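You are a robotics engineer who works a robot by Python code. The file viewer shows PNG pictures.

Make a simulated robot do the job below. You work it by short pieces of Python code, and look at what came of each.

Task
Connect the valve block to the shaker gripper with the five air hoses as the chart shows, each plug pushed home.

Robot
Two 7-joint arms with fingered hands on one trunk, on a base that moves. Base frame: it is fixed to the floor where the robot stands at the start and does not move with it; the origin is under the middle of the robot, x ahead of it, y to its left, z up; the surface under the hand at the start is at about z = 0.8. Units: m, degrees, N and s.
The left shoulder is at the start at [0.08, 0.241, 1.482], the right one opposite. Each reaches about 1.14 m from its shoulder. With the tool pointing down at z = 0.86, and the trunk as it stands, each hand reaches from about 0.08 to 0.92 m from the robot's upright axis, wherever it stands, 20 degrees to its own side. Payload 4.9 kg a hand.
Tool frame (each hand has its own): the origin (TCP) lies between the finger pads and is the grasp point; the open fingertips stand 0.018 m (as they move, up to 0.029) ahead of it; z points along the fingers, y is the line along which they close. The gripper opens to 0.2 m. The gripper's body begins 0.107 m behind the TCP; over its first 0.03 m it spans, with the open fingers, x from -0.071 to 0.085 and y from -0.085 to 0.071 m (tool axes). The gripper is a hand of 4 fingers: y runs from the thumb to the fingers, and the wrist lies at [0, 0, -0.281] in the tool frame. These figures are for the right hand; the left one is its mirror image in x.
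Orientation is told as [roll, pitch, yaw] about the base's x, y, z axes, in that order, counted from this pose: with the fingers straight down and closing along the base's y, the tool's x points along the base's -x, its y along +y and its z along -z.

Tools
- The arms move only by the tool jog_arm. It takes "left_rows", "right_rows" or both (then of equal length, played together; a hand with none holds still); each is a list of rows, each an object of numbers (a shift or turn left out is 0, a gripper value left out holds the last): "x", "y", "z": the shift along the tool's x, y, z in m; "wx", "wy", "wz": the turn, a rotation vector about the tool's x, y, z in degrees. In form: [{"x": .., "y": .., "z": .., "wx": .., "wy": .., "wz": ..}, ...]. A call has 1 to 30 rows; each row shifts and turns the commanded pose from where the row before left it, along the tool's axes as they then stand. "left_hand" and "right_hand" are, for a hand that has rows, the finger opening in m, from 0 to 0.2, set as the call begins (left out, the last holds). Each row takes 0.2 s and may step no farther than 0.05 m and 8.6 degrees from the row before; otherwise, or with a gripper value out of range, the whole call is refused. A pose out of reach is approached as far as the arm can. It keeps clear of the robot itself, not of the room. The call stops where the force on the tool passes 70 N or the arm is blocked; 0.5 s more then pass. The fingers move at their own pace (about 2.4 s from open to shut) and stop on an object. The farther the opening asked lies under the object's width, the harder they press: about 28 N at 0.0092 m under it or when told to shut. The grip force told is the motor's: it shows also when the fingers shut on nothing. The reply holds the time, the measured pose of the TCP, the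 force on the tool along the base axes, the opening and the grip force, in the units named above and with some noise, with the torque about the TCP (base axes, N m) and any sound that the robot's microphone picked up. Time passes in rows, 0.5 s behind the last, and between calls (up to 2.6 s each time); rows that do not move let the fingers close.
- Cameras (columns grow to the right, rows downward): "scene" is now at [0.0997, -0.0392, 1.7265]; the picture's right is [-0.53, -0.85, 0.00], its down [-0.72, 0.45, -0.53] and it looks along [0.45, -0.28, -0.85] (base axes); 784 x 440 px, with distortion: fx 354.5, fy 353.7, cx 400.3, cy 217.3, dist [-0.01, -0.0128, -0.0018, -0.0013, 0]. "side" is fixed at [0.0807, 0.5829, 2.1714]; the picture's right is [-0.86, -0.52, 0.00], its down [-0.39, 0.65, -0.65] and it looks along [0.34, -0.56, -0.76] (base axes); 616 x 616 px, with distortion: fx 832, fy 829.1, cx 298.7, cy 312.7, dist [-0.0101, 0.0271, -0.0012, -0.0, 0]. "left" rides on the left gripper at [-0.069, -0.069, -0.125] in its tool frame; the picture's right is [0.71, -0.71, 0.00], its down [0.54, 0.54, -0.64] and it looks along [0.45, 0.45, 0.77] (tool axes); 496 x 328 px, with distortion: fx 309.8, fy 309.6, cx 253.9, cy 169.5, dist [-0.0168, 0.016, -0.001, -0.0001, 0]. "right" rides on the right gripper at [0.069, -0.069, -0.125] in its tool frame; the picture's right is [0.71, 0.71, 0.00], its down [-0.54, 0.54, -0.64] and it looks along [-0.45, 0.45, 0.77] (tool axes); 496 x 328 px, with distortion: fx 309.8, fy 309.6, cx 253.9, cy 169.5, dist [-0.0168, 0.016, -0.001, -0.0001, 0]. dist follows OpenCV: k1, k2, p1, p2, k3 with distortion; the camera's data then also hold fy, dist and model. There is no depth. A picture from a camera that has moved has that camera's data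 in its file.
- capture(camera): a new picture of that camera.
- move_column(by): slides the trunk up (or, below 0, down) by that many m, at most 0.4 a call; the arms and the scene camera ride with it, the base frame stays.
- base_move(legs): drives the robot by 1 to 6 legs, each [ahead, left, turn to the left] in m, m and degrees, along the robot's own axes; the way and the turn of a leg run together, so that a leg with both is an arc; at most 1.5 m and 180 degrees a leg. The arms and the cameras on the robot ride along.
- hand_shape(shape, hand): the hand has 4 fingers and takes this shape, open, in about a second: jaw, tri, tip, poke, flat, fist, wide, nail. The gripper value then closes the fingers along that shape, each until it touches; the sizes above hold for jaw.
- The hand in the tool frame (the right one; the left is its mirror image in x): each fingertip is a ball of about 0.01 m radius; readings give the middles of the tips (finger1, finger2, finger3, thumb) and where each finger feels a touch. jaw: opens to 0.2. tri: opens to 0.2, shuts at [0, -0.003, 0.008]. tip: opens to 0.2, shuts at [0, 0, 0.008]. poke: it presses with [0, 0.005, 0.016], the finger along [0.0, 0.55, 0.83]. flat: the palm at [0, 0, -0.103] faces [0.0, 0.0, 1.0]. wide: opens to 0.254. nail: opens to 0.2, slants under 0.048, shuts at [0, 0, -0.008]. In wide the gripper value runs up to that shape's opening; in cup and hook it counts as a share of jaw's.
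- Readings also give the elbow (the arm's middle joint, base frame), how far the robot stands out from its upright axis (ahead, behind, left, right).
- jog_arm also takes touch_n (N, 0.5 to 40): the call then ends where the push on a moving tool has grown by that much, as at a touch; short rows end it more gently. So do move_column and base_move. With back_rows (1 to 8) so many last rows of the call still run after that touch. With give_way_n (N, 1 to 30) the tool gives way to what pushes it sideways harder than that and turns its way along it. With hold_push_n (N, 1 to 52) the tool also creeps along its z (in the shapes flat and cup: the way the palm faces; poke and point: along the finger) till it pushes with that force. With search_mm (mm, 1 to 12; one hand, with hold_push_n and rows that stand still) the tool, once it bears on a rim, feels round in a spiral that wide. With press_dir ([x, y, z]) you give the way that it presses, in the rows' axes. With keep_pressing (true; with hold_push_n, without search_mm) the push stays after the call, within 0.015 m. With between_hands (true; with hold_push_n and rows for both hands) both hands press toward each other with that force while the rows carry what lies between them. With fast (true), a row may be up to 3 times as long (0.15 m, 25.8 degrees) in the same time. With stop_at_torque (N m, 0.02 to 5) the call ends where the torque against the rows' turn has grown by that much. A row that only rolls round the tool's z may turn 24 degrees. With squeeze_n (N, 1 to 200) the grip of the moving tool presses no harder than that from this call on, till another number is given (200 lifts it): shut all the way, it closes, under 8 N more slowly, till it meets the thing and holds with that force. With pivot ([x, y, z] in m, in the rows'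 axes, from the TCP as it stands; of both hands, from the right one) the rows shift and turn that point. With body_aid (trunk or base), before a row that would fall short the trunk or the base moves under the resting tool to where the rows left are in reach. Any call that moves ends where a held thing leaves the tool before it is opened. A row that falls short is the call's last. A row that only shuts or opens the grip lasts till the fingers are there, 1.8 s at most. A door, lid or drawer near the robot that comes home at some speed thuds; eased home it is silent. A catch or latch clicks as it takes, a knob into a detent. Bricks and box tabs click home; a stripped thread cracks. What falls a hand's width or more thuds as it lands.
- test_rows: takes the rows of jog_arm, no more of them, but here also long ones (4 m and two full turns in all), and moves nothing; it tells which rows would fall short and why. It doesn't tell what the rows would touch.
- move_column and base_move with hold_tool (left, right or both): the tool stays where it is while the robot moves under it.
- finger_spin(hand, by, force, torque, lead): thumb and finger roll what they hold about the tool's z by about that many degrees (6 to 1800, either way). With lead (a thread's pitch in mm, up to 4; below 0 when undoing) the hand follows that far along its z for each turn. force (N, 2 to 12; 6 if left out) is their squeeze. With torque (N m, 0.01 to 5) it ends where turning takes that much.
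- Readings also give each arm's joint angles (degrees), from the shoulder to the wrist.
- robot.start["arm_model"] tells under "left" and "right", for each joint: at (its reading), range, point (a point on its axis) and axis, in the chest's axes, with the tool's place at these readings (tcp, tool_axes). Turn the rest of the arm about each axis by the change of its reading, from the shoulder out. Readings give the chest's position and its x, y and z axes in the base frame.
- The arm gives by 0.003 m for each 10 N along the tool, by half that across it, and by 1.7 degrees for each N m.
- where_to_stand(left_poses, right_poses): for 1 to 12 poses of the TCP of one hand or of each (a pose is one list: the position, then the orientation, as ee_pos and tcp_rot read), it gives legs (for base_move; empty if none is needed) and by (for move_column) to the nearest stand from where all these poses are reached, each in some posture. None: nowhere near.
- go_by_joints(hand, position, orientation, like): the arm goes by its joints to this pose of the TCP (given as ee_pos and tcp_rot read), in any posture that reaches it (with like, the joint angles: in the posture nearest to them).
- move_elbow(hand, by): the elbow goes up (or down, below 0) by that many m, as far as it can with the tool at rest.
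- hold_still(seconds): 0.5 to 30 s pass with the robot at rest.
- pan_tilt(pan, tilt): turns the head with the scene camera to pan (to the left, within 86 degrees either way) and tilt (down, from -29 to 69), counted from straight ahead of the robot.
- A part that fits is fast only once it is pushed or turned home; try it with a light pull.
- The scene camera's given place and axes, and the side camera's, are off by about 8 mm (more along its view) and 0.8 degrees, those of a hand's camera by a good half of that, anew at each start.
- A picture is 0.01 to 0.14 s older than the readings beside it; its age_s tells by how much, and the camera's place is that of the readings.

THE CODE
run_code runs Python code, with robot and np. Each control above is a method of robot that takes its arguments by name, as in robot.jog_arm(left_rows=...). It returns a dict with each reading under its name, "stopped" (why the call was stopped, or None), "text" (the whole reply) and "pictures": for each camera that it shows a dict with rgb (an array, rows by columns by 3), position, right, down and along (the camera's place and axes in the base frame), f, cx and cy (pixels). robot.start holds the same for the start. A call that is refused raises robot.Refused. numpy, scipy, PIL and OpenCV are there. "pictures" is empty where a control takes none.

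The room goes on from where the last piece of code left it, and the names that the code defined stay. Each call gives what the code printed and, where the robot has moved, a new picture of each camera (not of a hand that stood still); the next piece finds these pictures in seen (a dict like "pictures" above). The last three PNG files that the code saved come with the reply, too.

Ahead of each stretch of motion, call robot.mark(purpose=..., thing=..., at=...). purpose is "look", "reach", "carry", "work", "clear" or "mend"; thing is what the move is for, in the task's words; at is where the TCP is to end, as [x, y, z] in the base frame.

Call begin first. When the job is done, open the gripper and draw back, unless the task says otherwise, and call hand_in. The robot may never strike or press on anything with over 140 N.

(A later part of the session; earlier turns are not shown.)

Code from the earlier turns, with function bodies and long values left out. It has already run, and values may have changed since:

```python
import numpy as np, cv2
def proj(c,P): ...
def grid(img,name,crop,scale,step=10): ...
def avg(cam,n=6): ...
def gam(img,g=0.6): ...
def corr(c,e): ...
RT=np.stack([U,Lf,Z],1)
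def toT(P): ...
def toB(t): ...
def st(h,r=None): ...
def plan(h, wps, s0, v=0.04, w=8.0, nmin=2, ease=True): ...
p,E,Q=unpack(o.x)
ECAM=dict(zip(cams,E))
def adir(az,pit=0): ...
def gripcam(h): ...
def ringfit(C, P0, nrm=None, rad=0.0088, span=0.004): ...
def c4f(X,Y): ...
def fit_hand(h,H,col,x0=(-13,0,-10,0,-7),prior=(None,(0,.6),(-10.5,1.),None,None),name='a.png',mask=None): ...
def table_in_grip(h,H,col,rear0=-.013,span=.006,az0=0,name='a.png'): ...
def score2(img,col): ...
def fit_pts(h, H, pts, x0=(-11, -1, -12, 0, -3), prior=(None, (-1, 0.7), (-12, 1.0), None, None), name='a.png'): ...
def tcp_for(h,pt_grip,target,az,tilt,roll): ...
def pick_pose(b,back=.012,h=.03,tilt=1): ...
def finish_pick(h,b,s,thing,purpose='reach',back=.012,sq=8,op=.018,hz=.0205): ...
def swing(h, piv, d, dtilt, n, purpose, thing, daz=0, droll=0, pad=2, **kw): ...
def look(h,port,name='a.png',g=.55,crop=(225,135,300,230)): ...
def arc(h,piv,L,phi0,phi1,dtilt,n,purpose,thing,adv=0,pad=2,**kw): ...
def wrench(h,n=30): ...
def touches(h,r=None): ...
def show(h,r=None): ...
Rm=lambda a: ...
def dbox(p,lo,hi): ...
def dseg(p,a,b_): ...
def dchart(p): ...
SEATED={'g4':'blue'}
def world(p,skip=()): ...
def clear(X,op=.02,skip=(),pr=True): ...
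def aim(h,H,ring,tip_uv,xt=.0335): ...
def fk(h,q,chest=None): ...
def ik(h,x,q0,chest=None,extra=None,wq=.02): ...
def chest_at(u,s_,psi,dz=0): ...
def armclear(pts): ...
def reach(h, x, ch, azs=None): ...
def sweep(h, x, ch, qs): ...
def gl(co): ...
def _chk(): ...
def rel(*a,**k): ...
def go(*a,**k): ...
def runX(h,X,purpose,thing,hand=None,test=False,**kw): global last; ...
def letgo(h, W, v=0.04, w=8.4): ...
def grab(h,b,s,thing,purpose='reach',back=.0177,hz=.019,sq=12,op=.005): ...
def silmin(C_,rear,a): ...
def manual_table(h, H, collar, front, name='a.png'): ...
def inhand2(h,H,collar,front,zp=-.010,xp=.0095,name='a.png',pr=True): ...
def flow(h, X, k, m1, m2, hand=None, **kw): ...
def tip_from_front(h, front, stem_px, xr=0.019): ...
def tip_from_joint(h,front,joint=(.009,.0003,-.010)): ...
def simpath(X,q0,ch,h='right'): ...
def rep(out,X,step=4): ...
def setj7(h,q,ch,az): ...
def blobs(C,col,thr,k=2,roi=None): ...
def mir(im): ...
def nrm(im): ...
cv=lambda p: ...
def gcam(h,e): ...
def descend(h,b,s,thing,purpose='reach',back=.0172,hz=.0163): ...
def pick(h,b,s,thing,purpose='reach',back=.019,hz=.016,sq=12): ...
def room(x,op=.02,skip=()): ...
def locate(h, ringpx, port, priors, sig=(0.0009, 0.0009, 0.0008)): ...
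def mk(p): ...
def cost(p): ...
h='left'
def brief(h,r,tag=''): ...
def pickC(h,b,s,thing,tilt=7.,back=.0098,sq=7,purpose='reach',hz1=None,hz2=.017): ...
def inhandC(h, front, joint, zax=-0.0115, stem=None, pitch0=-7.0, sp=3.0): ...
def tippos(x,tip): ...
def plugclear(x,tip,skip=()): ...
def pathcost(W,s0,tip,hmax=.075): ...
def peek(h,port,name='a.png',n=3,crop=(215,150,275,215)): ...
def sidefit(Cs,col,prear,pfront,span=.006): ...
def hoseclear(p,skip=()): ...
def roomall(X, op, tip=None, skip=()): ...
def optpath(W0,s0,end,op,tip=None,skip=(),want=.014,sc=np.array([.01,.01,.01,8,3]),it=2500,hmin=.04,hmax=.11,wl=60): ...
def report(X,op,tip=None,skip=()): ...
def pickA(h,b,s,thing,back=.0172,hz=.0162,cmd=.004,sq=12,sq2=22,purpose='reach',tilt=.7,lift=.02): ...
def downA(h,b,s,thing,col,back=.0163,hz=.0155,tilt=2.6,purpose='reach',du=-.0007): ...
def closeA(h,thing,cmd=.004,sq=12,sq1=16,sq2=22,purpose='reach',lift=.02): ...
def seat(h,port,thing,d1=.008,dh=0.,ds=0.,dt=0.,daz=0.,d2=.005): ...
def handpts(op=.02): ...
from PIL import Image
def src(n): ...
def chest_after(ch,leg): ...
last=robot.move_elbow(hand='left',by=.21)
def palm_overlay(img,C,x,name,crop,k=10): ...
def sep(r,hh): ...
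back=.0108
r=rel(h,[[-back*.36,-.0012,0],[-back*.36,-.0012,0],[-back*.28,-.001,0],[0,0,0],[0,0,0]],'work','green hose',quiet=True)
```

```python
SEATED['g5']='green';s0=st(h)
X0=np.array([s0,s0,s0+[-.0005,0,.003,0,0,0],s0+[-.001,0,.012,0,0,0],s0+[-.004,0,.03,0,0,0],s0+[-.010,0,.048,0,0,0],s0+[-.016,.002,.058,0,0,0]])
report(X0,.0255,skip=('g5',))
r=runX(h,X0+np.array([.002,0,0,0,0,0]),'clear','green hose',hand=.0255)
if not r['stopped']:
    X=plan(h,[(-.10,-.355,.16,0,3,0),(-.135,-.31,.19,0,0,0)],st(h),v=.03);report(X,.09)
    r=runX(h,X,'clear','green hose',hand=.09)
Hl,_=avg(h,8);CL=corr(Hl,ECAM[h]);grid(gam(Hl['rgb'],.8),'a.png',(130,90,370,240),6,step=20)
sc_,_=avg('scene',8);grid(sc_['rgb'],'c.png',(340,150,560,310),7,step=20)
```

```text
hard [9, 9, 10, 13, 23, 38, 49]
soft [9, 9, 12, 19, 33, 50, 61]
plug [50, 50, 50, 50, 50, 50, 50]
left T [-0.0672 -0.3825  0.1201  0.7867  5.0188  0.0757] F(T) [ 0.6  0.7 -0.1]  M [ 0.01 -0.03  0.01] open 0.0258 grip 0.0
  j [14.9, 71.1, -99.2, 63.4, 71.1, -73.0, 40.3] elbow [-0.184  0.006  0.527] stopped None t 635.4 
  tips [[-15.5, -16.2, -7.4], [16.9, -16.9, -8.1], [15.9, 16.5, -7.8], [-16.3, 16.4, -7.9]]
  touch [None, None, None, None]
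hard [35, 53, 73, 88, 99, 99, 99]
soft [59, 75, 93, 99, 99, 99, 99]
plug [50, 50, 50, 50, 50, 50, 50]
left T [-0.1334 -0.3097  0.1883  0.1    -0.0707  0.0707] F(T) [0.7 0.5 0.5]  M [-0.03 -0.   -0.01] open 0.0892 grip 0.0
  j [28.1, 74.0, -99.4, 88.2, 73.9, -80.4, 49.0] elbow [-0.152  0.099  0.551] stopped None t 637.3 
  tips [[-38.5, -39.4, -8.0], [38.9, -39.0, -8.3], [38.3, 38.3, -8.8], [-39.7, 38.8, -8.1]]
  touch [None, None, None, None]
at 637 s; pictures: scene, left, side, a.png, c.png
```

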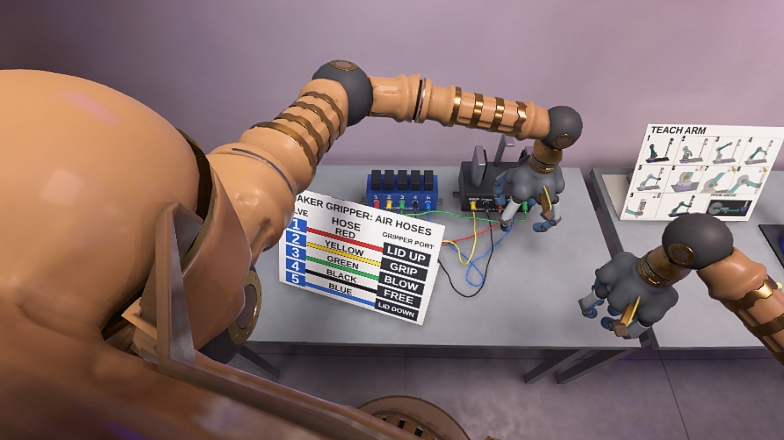

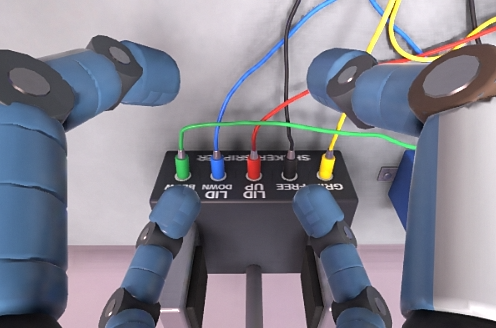

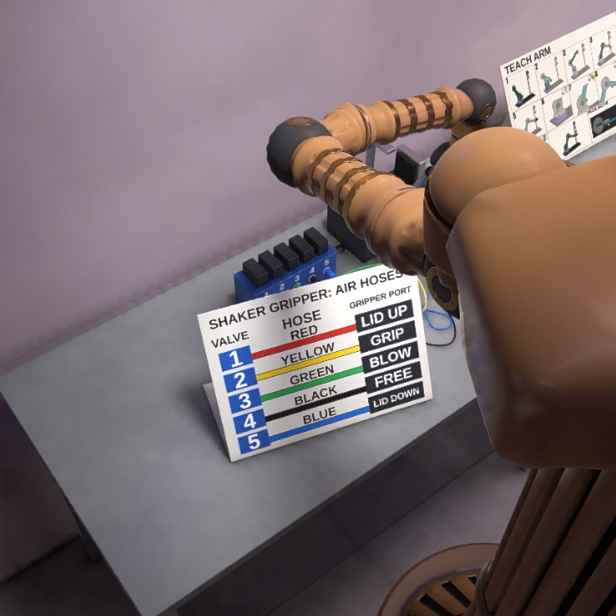

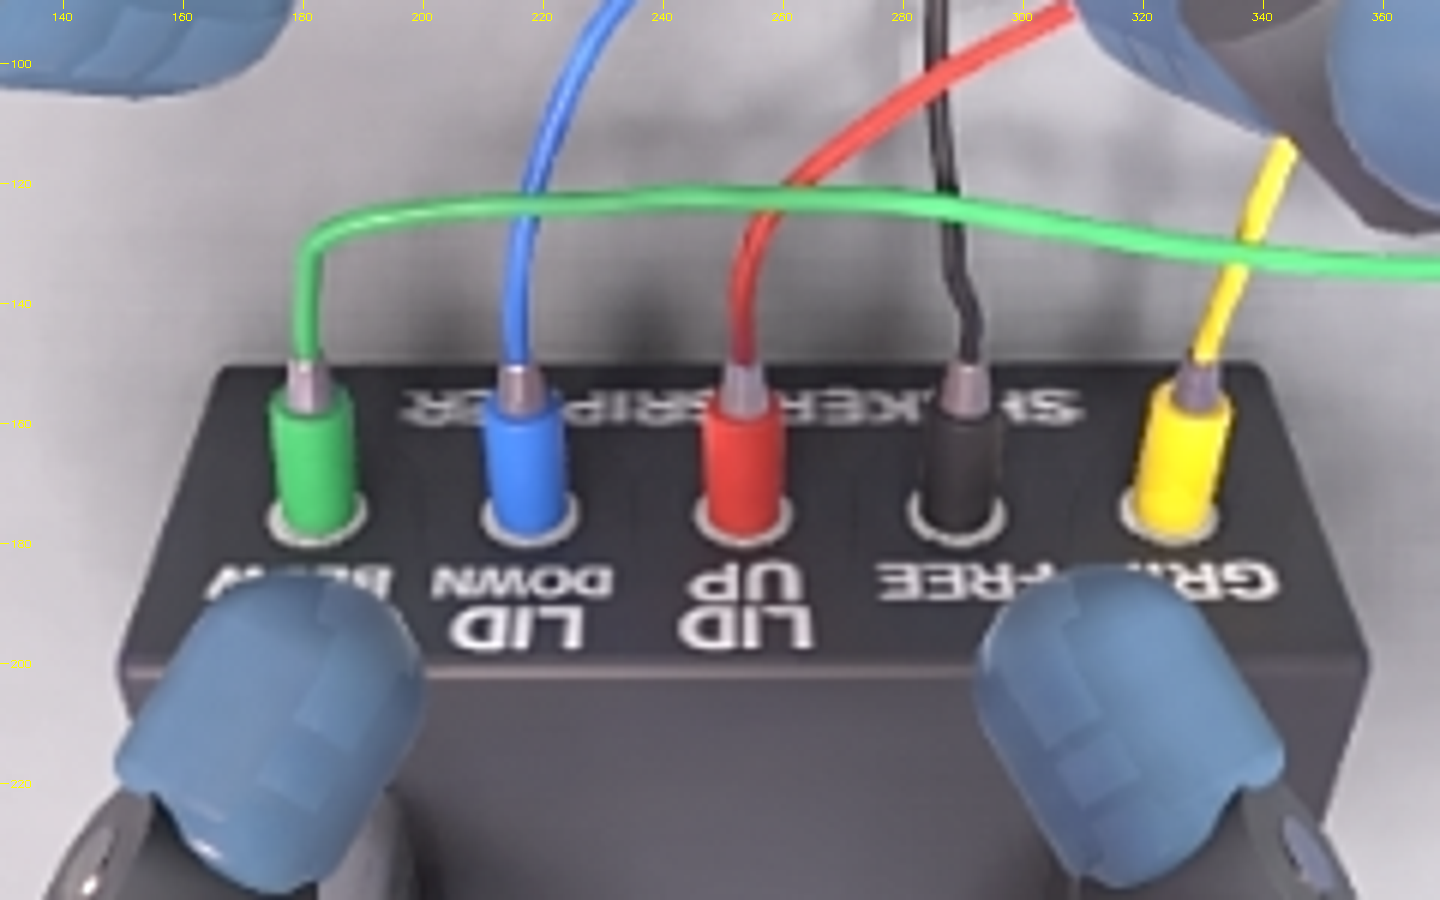

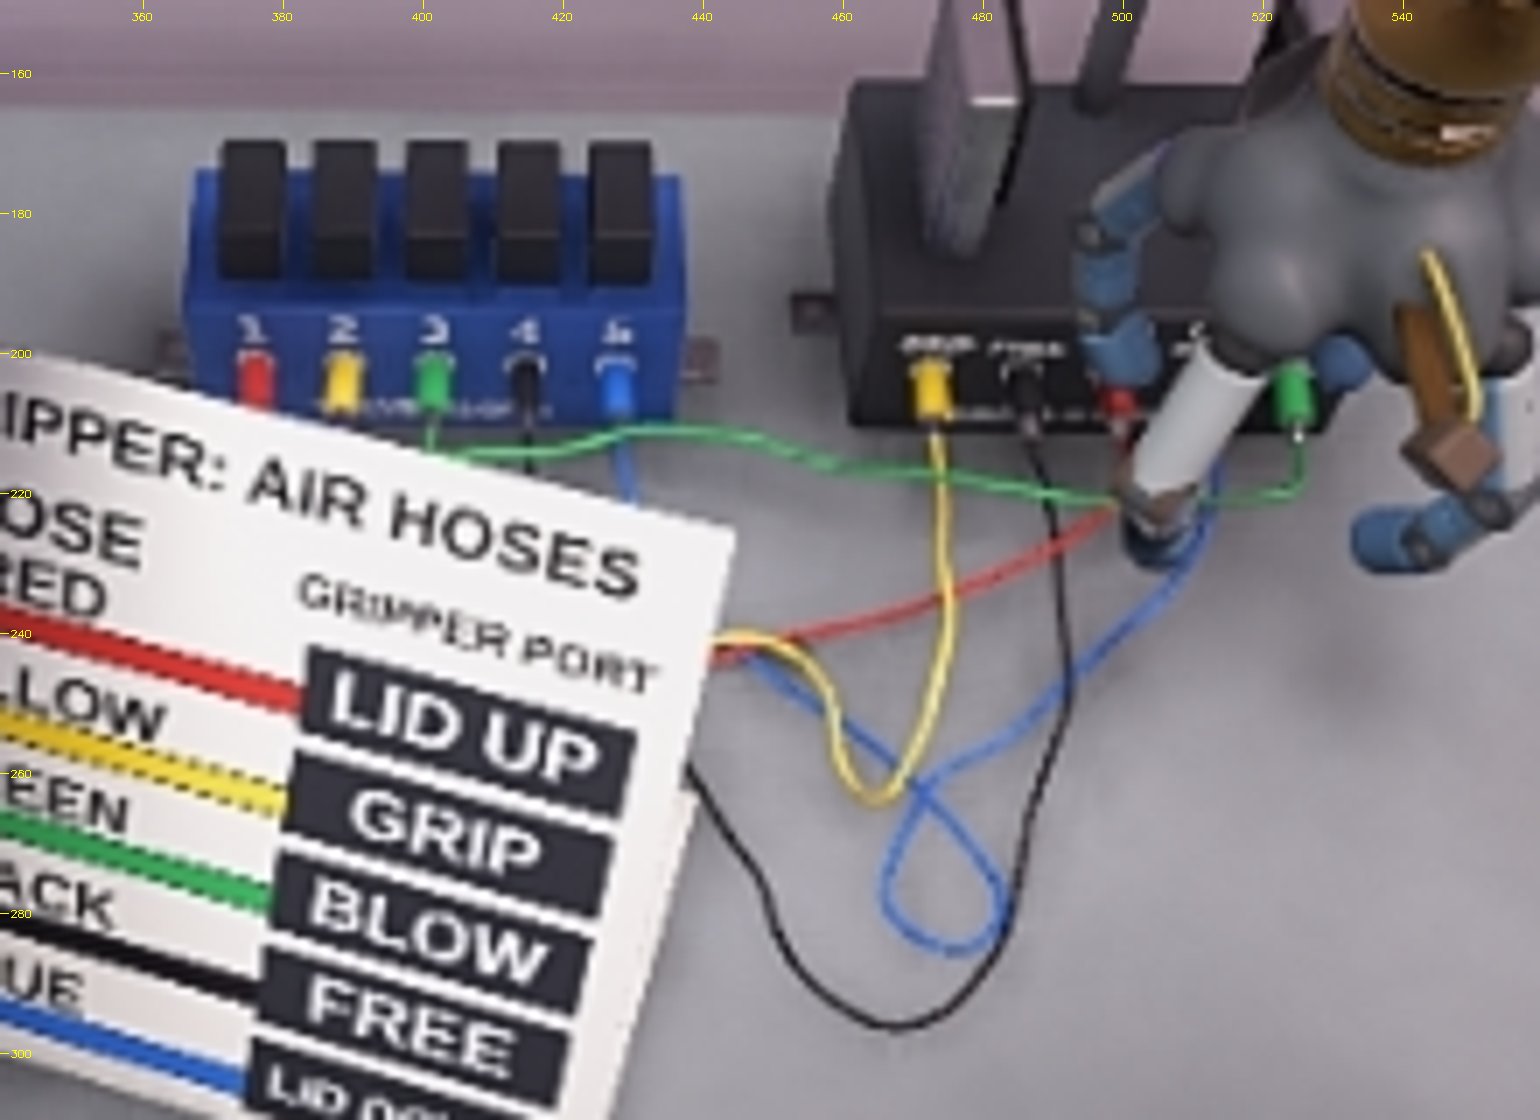

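```python
Cc=corr(sc_,ECAM['scene']);grid(gam(sc_['rgb'],.8),'a.png',(365,190,440,220),18,step=5)
for k in ('v1','v2','v3','v4','v5','g1','g5'):
    p=toT(Q[k]);print(k,proj(Cc,toB(p))[0].round(1),proj(Cc,toB(p-[.028,0,0]))[0].round(1))
cs,_=avg('side',6);Cs=corr(cs,ECAM['side'])
print([proj(Cs,toB(p))[0].round(1).tolist() for p in ([-.256,.338,0],[-.113,.296,.27])])
Image.fromarray(np.hstack([np.clip(robot.start['pictures']['side']['rgb'],0,255).astype('u1'),np.clip(cs['rgb'],0,255).astype('u1')])).save('b.png')
print(last['left_opening'], last['right_opening'], last['left_force'], last['right_force'])
```

```text
v1 [376.2 201. ] [375.7 208.3]
v2 [389.  201.2] [388.7 208.4]
v3 [401.8 201.3] [401.6 208.6]
v4 [414.6 201.4] [414.7 208.7]
v5 [427.4 201.6] [427.7 208.8]
g1 [472.4 202. ] [473.2 209.3]
g5 [523.9 202.5] [525.5 209.8]
[[231.8, 462.9], [197.2, 314.1]]
0.0892 0.0241 [0.8, 0.2, 0.5] [0.1, 0.5, 0.1]
at 637 s; pictures: a.png, b.png
```

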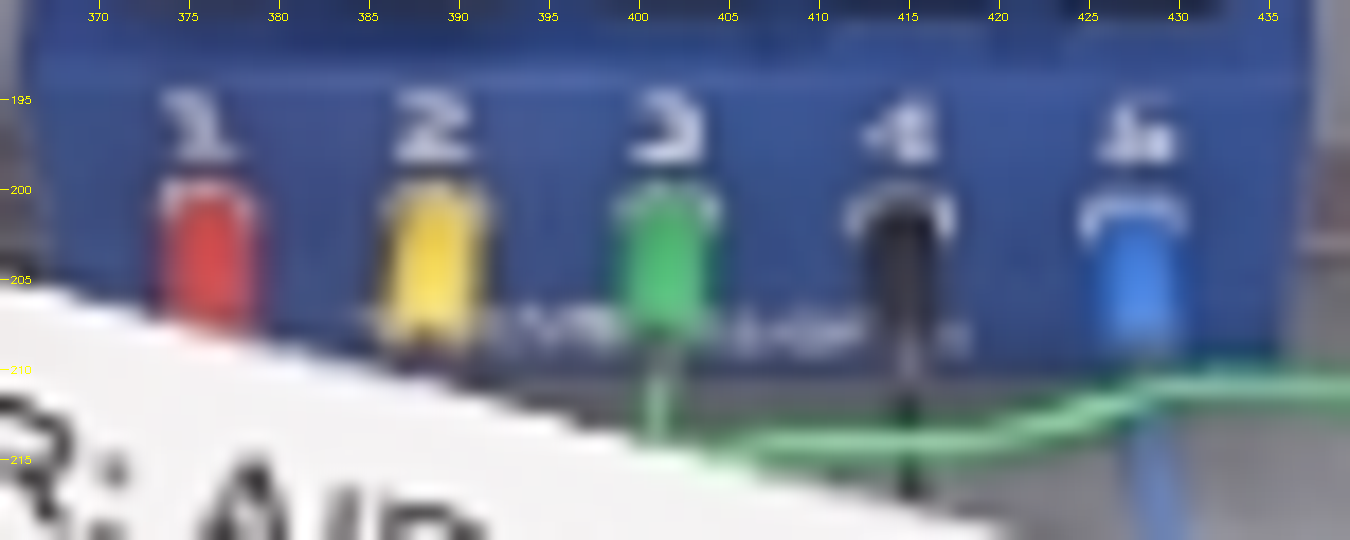

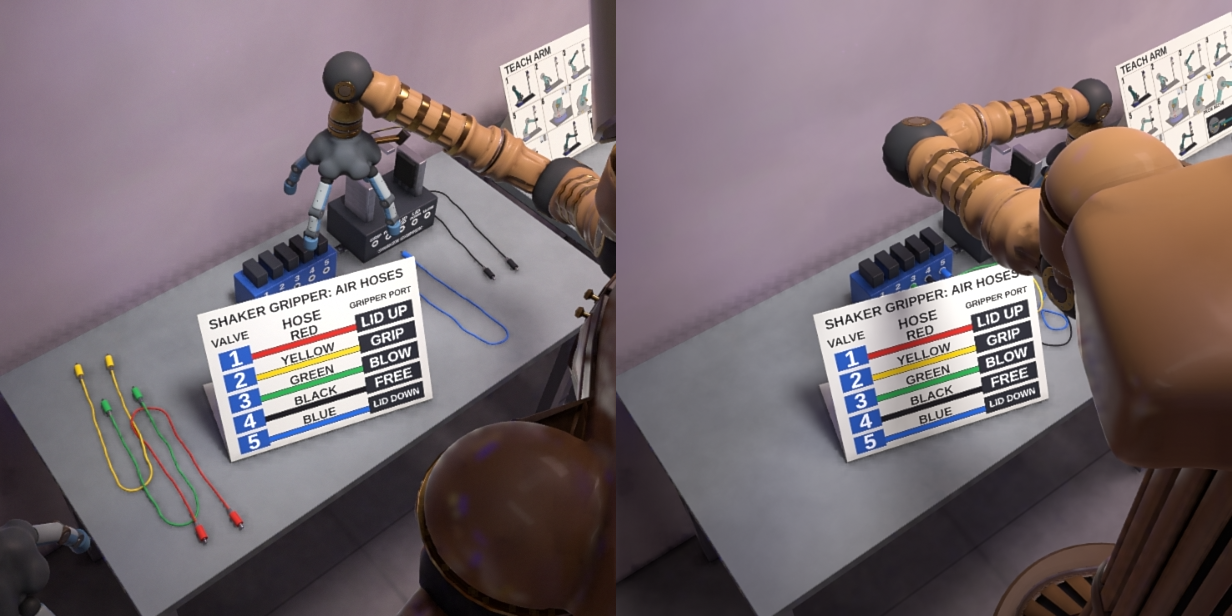

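Request:
hand_in()

```text
Handed in.
```

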